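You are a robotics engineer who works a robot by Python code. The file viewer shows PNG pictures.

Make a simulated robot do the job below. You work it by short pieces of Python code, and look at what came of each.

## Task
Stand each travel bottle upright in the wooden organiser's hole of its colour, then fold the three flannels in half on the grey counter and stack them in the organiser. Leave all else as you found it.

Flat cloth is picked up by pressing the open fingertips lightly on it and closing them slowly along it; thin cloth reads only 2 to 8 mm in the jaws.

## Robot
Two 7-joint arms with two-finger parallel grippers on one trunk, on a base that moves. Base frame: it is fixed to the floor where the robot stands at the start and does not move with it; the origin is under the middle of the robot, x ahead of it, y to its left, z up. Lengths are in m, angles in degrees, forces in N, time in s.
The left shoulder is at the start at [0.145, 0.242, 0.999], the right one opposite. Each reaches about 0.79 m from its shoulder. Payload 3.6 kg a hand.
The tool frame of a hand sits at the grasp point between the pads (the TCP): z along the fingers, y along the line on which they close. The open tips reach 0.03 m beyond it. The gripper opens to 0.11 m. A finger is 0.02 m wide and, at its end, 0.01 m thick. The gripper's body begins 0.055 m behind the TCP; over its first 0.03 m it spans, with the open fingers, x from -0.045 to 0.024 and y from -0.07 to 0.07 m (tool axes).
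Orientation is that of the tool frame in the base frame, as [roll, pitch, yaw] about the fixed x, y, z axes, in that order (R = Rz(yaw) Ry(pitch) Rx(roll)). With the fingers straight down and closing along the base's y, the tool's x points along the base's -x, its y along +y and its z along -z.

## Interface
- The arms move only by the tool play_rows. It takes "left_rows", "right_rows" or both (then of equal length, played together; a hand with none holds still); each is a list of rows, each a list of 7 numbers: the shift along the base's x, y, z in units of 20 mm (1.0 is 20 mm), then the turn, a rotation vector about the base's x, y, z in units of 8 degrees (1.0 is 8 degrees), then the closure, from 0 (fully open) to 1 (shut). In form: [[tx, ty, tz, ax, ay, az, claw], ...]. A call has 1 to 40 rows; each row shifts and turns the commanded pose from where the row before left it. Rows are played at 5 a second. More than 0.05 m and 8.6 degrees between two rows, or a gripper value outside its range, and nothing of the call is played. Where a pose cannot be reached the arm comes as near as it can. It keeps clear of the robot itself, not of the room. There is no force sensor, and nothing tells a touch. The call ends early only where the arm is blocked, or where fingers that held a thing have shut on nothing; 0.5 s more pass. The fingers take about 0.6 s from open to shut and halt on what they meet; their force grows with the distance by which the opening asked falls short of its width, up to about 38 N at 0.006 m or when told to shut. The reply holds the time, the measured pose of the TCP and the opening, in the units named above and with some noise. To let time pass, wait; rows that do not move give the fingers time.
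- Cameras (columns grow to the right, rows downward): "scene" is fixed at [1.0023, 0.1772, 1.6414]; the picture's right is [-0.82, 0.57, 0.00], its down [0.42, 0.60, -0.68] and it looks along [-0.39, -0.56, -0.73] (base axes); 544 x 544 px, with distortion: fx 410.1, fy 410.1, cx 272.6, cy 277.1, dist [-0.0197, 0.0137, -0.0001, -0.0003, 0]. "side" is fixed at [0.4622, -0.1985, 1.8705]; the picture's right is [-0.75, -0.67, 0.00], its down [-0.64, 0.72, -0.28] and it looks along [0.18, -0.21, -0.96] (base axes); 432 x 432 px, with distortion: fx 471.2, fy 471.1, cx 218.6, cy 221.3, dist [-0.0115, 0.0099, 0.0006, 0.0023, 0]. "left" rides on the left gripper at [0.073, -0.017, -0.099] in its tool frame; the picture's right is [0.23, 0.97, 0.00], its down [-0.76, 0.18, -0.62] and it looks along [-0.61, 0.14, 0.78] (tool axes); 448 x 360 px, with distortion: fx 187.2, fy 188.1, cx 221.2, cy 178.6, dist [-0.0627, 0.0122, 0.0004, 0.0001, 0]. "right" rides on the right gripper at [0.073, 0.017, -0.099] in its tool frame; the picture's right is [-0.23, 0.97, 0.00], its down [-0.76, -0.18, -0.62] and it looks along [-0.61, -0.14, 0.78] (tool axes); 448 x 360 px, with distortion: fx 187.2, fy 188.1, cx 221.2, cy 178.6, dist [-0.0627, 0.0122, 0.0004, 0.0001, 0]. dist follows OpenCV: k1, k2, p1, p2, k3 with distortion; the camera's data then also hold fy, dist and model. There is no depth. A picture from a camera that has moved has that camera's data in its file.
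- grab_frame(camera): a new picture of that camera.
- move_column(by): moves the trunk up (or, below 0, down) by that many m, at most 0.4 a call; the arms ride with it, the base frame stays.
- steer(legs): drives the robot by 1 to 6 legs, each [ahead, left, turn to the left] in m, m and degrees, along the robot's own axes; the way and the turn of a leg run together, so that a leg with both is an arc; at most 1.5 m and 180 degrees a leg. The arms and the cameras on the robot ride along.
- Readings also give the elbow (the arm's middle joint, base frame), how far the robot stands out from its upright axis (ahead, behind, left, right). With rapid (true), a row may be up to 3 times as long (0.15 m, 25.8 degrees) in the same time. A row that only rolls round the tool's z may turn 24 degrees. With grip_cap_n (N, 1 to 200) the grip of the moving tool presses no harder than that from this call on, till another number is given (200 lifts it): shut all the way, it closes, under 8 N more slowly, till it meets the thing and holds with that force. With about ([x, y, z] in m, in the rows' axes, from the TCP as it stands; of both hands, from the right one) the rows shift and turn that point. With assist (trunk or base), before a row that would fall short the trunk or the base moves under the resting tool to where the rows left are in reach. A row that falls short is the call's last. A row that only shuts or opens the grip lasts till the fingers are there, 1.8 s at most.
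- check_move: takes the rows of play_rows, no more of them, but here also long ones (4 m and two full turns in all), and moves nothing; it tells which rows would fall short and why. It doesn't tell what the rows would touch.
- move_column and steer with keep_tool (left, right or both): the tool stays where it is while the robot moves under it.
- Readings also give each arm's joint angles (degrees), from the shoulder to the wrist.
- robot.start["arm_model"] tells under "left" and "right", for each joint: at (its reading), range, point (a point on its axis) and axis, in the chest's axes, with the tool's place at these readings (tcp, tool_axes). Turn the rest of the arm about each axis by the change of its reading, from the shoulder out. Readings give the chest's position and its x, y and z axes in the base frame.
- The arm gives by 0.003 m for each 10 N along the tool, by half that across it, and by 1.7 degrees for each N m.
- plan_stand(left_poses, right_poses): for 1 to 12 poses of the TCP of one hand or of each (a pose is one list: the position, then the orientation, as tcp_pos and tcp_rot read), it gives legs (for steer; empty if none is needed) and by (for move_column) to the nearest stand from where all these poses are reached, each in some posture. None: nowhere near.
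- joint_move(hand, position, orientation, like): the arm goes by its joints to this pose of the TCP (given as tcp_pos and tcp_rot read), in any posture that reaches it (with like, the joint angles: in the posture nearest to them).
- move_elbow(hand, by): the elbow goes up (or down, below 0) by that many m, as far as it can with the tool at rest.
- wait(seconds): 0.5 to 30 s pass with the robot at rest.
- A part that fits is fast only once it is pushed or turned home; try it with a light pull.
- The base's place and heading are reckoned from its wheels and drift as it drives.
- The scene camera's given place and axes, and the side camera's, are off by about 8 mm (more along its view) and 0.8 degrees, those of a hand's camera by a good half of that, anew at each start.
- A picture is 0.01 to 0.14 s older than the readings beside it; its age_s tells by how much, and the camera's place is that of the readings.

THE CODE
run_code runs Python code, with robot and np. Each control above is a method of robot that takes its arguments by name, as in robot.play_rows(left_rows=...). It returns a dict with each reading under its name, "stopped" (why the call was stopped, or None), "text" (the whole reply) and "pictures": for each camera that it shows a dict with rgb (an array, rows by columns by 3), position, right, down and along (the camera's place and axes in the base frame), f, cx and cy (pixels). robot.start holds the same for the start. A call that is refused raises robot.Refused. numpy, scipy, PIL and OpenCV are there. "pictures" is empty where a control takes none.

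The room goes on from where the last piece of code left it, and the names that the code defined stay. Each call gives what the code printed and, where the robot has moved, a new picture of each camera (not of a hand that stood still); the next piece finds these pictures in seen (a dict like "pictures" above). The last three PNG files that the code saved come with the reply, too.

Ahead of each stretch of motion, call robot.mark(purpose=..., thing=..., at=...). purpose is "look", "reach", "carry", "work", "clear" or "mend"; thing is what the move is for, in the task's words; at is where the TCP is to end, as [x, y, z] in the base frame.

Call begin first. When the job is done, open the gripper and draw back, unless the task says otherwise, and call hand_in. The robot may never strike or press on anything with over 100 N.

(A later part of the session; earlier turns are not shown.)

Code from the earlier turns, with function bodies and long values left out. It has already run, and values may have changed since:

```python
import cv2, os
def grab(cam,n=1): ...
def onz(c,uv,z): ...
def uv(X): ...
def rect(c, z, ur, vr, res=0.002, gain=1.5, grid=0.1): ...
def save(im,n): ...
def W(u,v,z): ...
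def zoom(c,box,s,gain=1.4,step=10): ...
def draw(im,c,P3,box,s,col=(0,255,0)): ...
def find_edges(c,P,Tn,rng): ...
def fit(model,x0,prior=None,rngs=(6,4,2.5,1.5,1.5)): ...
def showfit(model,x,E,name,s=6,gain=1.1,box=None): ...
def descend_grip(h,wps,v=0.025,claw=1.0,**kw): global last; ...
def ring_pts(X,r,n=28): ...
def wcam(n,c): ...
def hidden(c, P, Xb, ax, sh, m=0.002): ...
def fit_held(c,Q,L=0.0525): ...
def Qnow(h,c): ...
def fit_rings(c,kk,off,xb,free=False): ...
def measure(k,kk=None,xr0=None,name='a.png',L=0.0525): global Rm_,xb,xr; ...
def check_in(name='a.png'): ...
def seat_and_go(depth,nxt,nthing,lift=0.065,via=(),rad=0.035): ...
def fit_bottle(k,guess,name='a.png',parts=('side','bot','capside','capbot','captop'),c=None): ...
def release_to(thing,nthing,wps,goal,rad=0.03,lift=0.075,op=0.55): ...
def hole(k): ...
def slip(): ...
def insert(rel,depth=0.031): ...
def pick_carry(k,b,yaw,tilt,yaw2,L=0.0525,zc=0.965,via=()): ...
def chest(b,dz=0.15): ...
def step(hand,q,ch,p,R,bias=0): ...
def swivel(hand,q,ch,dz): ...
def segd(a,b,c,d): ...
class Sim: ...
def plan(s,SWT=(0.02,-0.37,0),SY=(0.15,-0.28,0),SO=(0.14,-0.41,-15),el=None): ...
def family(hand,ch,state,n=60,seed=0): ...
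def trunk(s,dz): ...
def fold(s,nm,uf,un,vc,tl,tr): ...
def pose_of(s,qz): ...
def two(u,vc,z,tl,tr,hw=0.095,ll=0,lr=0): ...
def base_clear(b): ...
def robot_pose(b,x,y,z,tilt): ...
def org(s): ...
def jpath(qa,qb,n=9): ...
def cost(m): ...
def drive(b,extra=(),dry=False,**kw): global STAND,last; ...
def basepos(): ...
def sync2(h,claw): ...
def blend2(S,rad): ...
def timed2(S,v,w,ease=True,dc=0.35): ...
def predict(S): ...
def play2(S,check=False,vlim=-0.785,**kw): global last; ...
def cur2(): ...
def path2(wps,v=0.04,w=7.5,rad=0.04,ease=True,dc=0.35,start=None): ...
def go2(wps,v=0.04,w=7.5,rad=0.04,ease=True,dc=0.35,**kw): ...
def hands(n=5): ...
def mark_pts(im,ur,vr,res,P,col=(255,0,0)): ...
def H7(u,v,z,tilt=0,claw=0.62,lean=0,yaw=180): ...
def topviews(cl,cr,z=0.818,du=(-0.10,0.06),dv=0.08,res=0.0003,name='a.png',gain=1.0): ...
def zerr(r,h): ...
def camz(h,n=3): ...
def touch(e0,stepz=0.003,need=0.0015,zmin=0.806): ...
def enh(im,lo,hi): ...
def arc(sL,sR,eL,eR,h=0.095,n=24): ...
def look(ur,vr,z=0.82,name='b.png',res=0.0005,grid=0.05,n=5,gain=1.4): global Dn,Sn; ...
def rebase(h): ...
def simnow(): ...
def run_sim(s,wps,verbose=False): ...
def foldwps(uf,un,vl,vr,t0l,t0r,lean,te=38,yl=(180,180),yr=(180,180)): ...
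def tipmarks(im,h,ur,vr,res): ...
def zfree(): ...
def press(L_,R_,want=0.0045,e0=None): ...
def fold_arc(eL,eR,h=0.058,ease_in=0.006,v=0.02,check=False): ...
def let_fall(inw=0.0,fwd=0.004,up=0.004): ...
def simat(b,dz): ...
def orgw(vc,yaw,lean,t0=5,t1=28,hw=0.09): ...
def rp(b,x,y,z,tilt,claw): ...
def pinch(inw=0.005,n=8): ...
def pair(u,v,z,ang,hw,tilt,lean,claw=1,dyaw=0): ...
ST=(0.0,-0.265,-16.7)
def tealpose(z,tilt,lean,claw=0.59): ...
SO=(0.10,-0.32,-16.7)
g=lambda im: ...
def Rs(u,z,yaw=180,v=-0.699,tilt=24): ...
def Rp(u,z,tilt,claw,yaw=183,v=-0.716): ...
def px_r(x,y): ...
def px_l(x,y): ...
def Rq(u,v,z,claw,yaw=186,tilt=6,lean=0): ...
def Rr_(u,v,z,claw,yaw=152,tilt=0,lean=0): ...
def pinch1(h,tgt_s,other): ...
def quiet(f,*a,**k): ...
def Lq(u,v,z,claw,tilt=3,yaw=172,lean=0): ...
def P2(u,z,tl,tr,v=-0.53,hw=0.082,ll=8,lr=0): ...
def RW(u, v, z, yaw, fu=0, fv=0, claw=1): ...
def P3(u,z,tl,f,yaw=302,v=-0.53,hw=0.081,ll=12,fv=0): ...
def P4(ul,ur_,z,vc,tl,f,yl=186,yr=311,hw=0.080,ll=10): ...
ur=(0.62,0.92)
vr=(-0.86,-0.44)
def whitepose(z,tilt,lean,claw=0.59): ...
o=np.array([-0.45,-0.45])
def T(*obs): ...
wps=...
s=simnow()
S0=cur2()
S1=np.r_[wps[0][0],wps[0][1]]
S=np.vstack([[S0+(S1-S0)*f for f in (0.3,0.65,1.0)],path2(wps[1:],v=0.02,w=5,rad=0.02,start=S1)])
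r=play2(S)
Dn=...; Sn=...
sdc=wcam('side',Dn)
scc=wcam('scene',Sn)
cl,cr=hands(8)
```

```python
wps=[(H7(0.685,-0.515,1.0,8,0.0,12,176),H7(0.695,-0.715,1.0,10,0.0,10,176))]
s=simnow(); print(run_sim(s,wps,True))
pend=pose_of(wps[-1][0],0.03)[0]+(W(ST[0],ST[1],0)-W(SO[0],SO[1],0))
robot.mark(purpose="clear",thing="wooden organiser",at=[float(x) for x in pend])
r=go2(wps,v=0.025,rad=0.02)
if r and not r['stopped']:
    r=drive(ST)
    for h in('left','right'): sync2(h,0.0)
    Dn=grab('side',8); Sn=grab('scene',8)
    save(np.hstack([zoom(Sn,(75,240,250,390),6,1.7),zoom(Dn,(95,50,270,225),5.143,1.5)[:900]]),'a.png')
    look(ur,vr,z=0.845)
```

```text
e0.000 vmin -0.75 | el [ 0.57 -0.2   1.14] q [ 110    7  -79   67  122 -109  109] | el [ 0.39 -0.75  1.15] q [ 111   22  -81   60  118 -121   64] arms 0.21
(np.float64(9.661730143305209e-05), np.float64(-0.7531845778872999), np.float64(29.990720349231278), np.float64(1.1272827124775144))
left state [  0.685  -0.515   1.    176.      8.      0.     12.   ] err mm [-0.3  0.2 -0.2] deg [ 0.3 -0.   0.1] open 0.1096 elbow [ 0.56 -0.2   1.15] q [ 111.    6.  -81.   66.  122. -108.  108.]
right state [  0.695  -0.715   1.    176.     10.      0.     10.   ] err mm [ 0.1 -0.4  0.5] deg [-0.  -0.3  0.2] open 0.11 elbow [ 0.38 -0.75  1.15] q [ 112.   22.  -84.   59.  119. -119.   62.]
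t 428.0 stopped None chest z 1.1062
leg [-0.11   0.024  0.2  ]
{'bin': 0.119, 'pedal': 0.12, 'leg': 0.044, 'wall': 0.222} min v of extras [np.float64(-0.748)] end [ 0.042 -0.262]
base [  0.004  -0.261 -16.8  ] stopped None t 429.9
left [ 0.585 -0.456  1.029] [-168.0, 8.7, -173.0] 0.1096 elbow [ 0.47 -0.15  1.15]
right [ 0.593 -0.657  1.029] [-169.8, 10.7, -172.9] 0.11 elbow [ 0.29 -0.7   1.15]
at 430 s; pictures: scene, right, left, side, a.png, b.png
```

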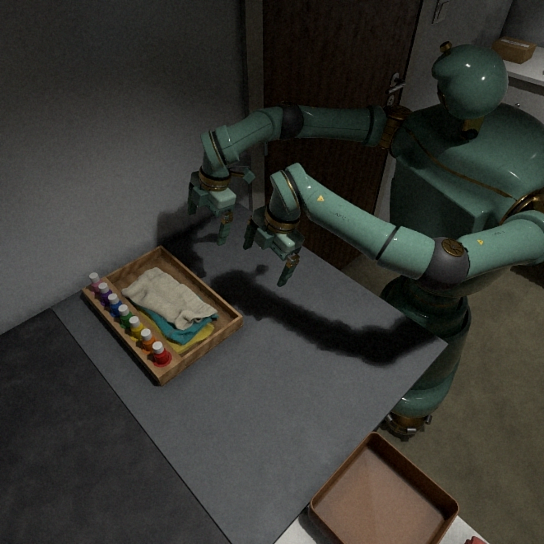

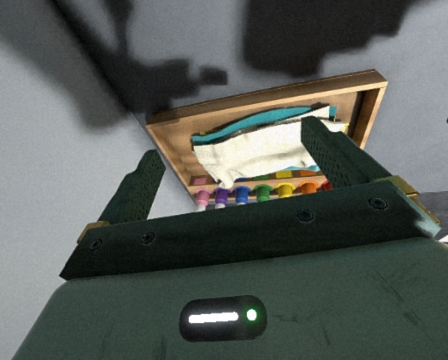

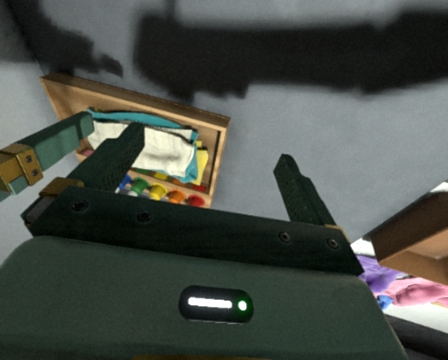

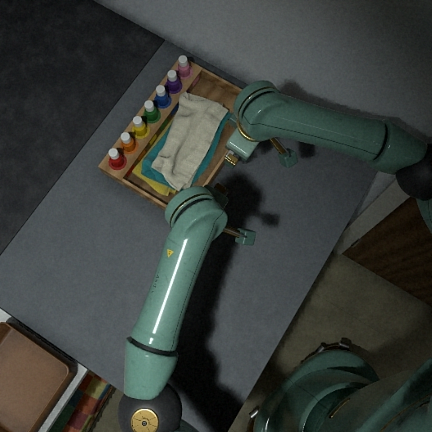

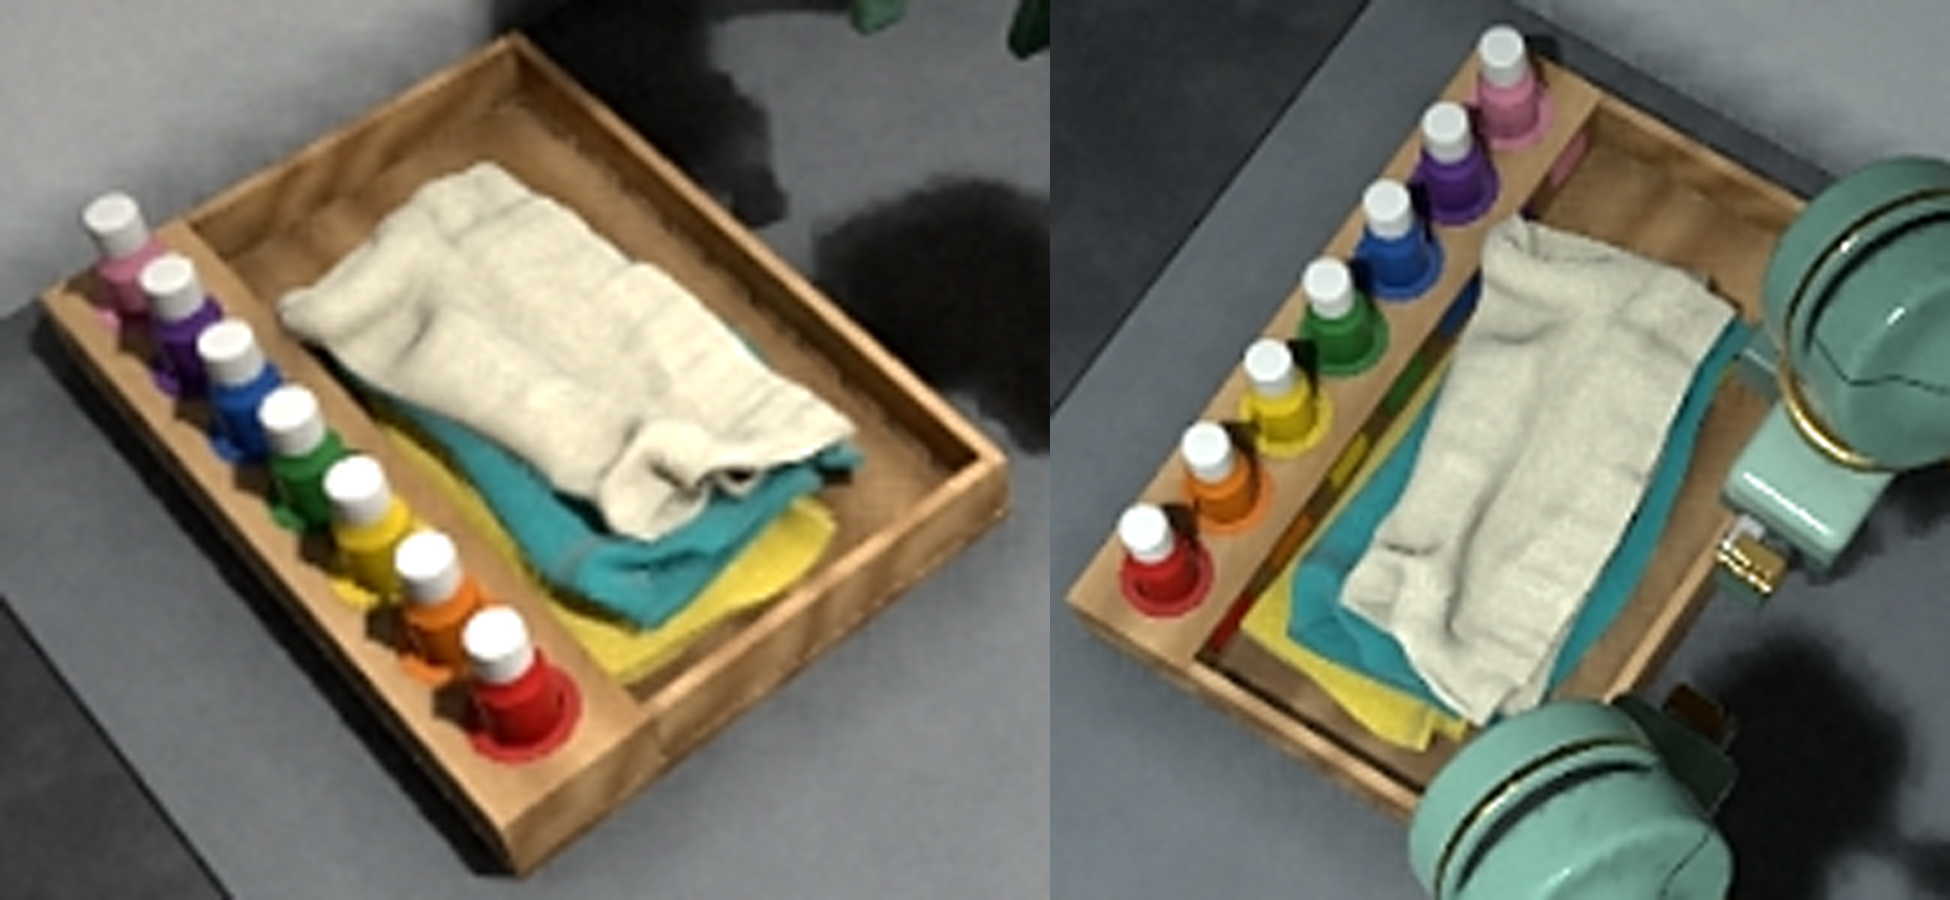

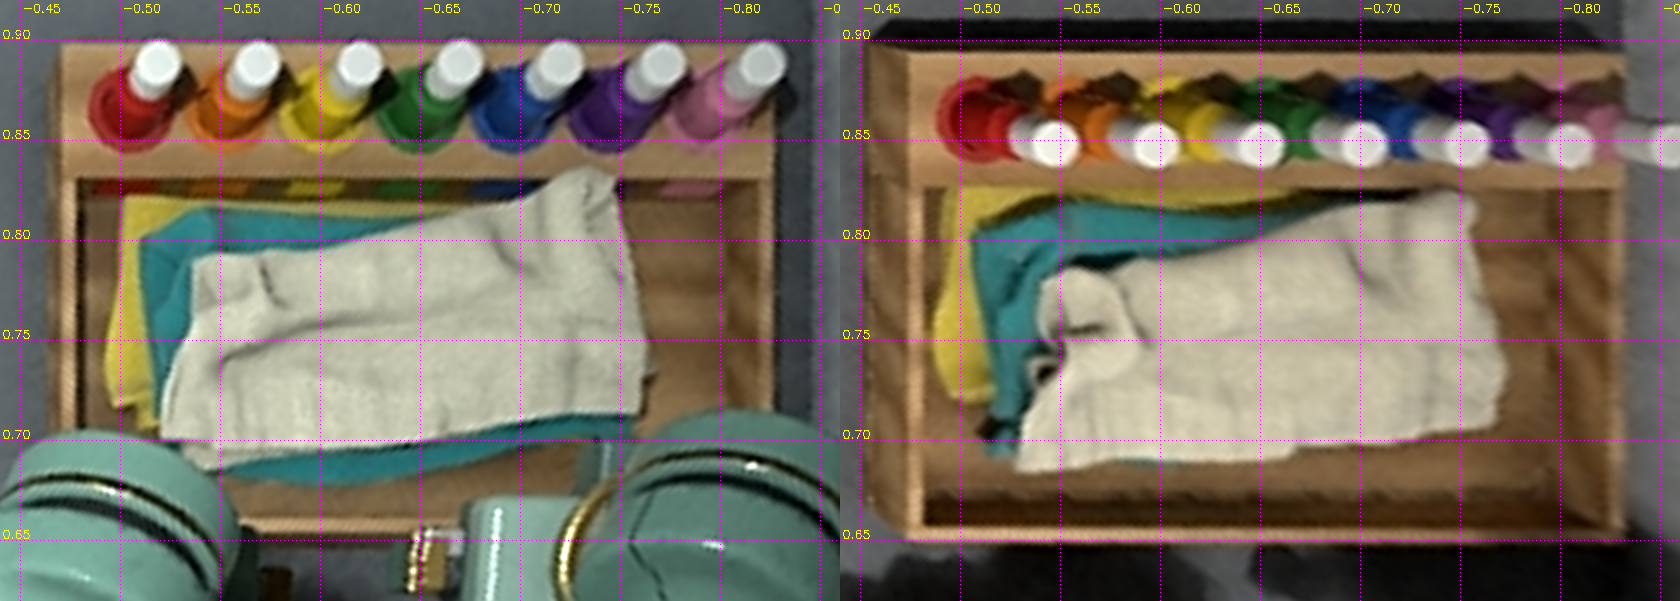

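```python
im=rect(wcam('side',Dn),0.852,(0.66,0.85),(-0.81,-0.48),0.0005,1.4,0).astype(int)
m=((im[...,2]>110)&(im[...,0]>120)&(abs(im[...,0]-im[...,1])<22)).astype(np.uint8)
m=cv2.morphologyEx(m,cv2.MORPH_CLOSE,np.ones((13,13),np.uint8))
n,lab,st,ce=cv2.connectedComponentsWithStats(m); k=1+np.argmax(st[1:,4]); pts=np.argwhere(lab==k)[:,::-1].astype(np.float32)
print('area',st[k,4]*0.0005**2,'hull',cv2.contourArea(cv2.convexHull(pts))*0.0005**2,'rect',np.array(cv2.minAreaRect(pts)[1])*0.0005)
P0=robot.start['pictures']
gm=lambda a:(255*(np.clip(a,0,255)/255.)**0.7).astype(np.uint8)
save(np.hstack([cv2.resize(gm(P0['scene']['rgb']),(900,900),interpolation=cv2.INTER_CUBIC),cv2.resize(gm(Sn['rgb']),(900,900),interpolation=cv2.INTER_CUBIC)]),'a.png')
save(np.hstack([cv2.resize(gm(P0['side']['rgb']),(864,864),interpolation=cv2.INTER_CUBIC),cv2.resize(gm(Dn['rgb']),(864,864),interpolation=cv2.INTER_CUBIC)]),'b.png')
```

```text
area 0.0241965 hull 0.02621975 rect [0.12429723 0.24552519]
at 430 s; pictures: a.png, b.png
```

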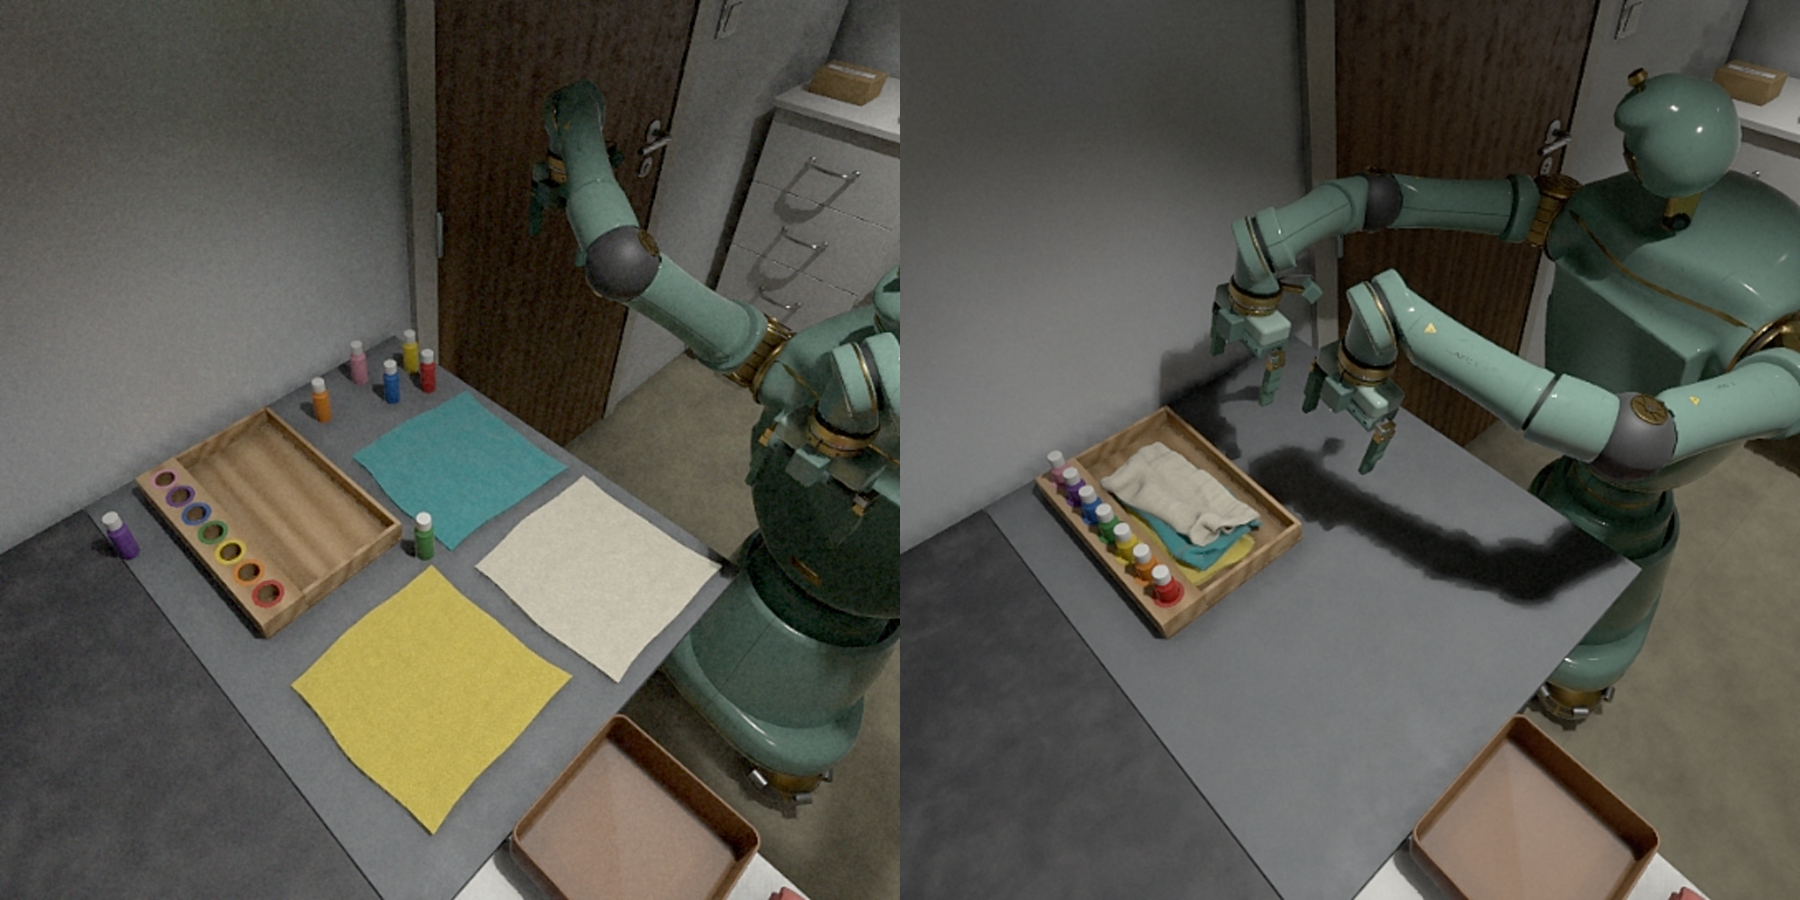

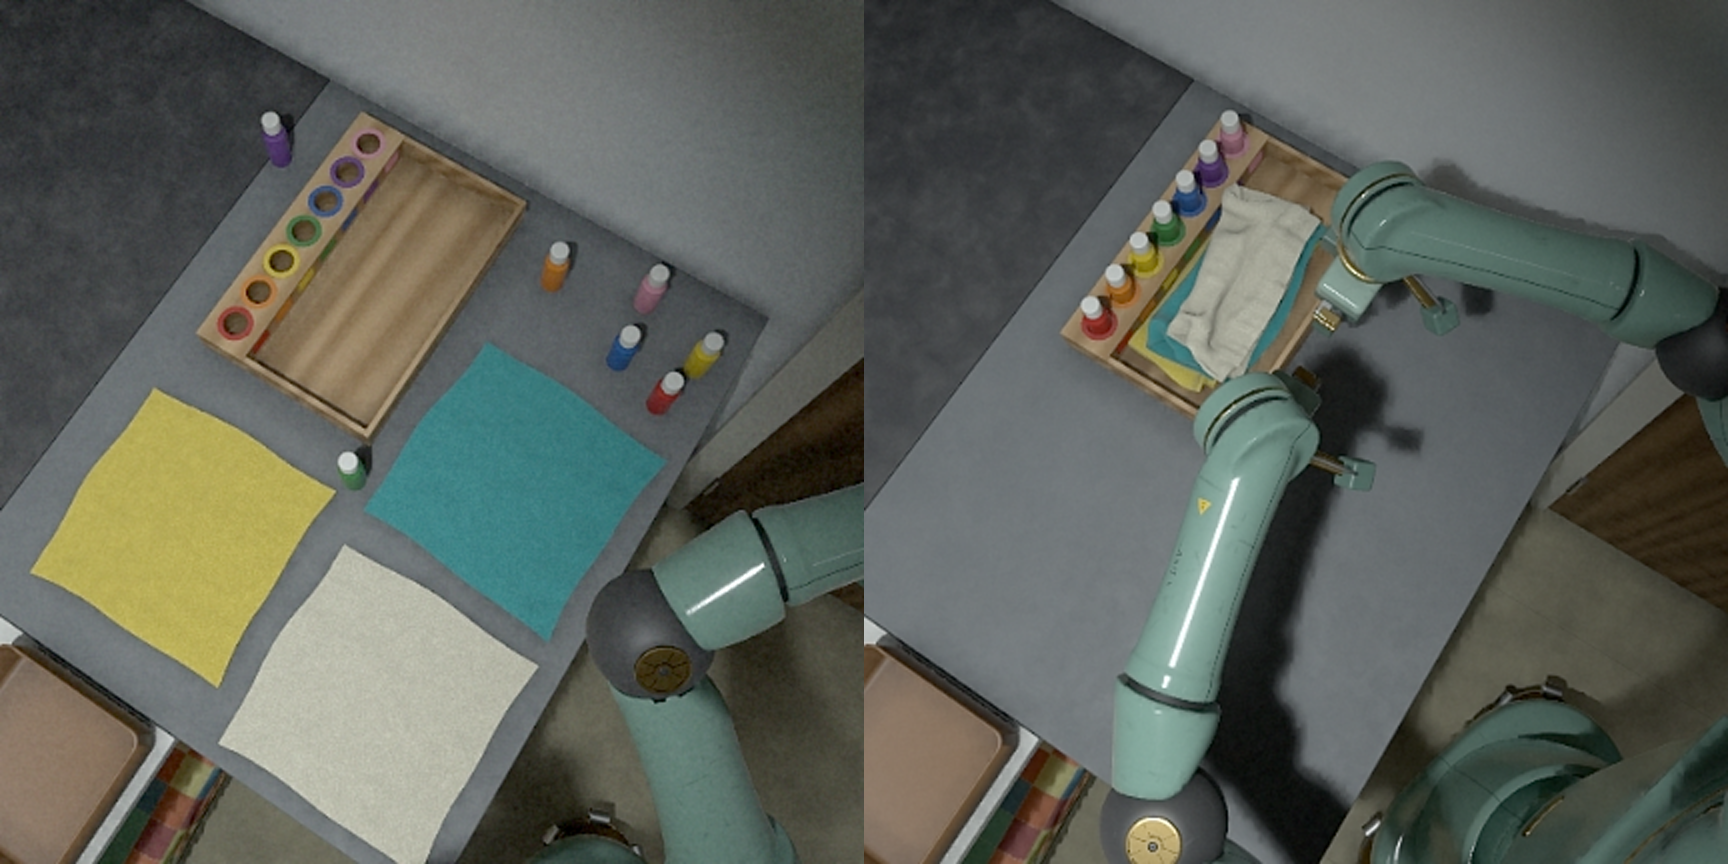

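```python
c0=dict(Dn); c0['rgb']=P0['side']['rgb'].astype(float)
w0=dict(wcam('side',Dn)); w0['rgb']=c0['rgb']
im0=rect(w0,0.82,(0.30,0.95),(-0.72,-0.05),0.001,1.4,0).astype(int)
def area(m,res):
    m=cv2.morphologyEx(m.astype(np.uint8),cv2.MORPH_CLOSE,np.ones((3,3),np.uint8))
    n,lab,st,ce=cv2.connectedComponentsWithStats(m); k=1+np.argmax(st[1:,4]); pts=np.argwhere(lab==k)[:,::-1].astype(np.float32)
    return round(st[k,4]*res**2,4),round(cv2.contourArea(cv2.convexHull(pts))*res**2,4),(np.array(cv2.minAreaRect(pts)[1])*res).round(3)
print('white flat',area((im0[...,2]>120)&(im0[...,0]>135)&(abs(im0[...,0]-im0[...,1])<22),0.001))
print('yellow flat',area((im0[...,0]>130)&(im0[...,1]>125)&(im0[...,2]<80),0.001))
print('teal flat',area((im0[...,0]<55)&(im0[...,1]>85),0.001))
Dn2=grab('side',16); Sn2=grab('scene',16)
save(np.hstack([zoom(Dn2,(135,82,240,200),8,1.35),zoom(Sn2,(110,245,228,363),8,1.45)]),'a.png')
ov=im.copy().astype(np.uint8); cs,_=cv2.findContours((lab==k).astype(np.uint8),cv2.RETR_EXTERNAL,cv2.CHAIN_APPROX_NONE); cv2.drawContours(ov,cs,-1,(255,0,0),1); save(ov,'b.png')
```

```text
white flat (np.float64(0.0637), 0.0655, array([0.262, 0.259]))
yellow flat (np.float64(0.0451), 0.0611, array([0.254, 0.249]))
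teal flat (np.float64(0.0607), 0.0638, array([0.255, 0.258]))
at 430 s; pictures: a.png, b.png
```

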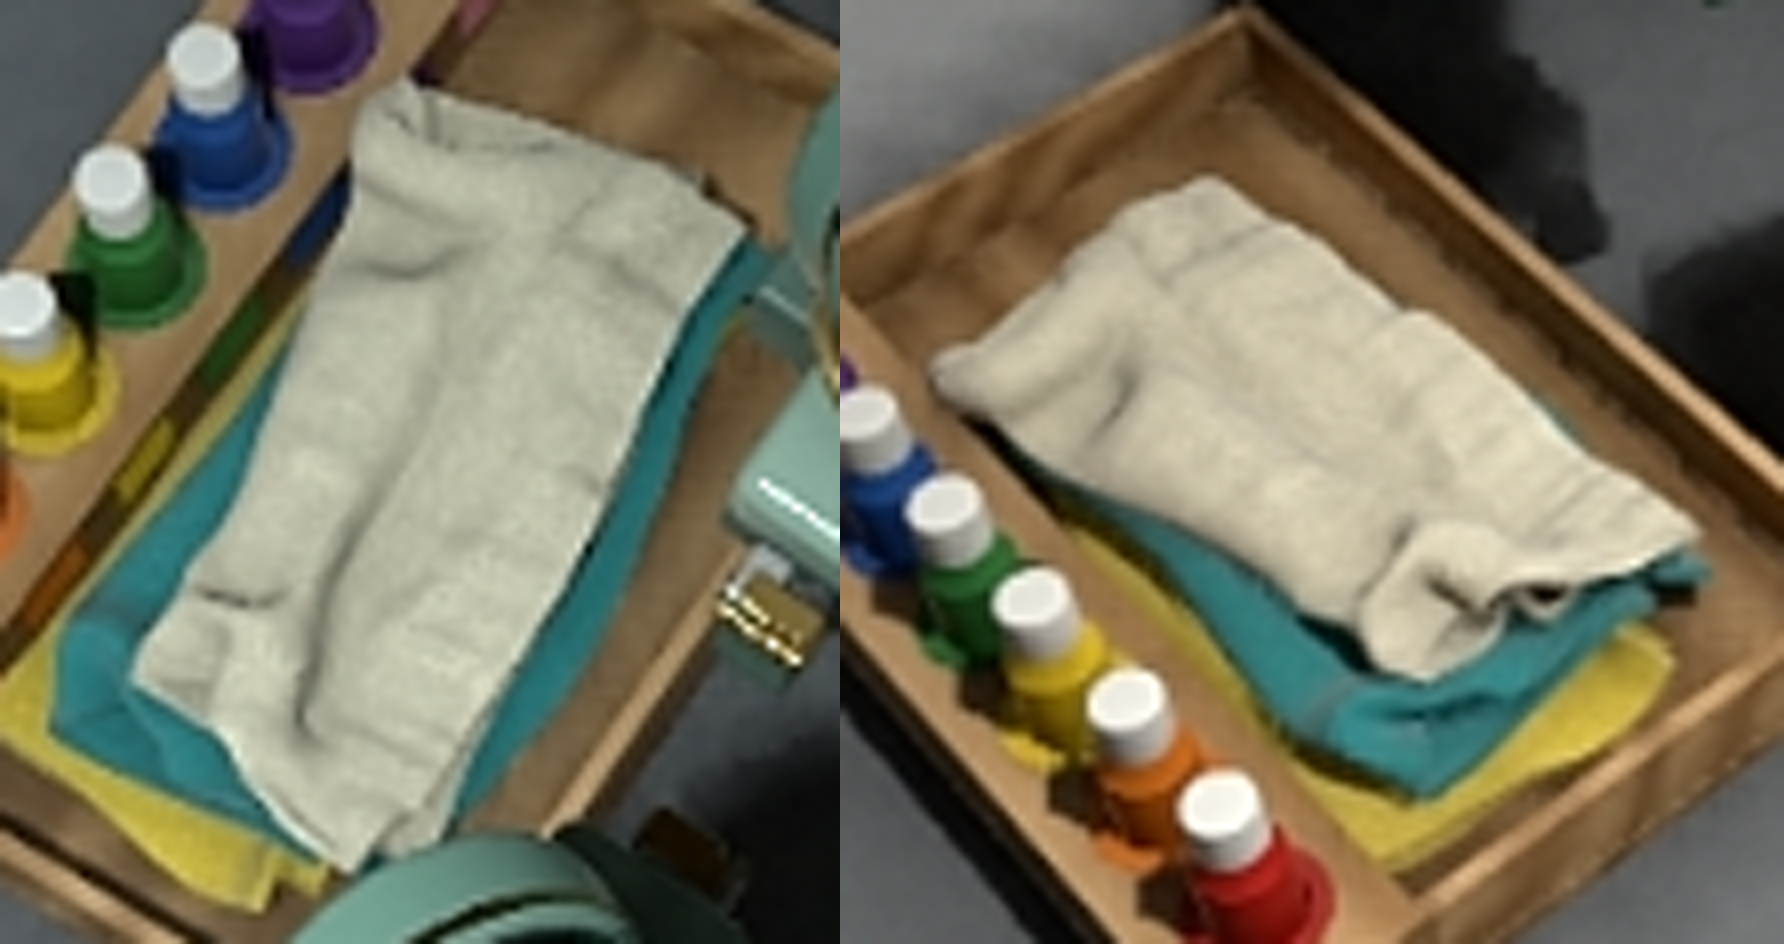

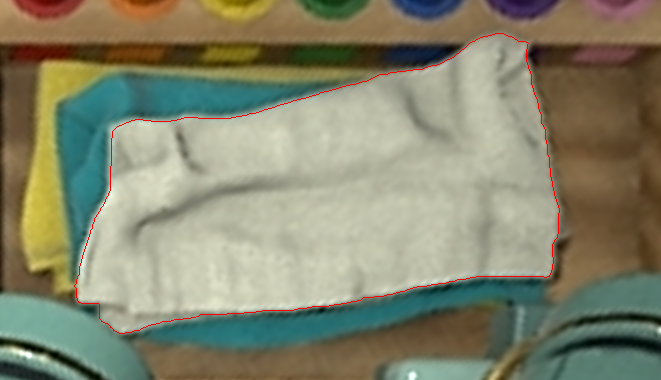

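Request:
hand_in()

```text
Handed in.
```

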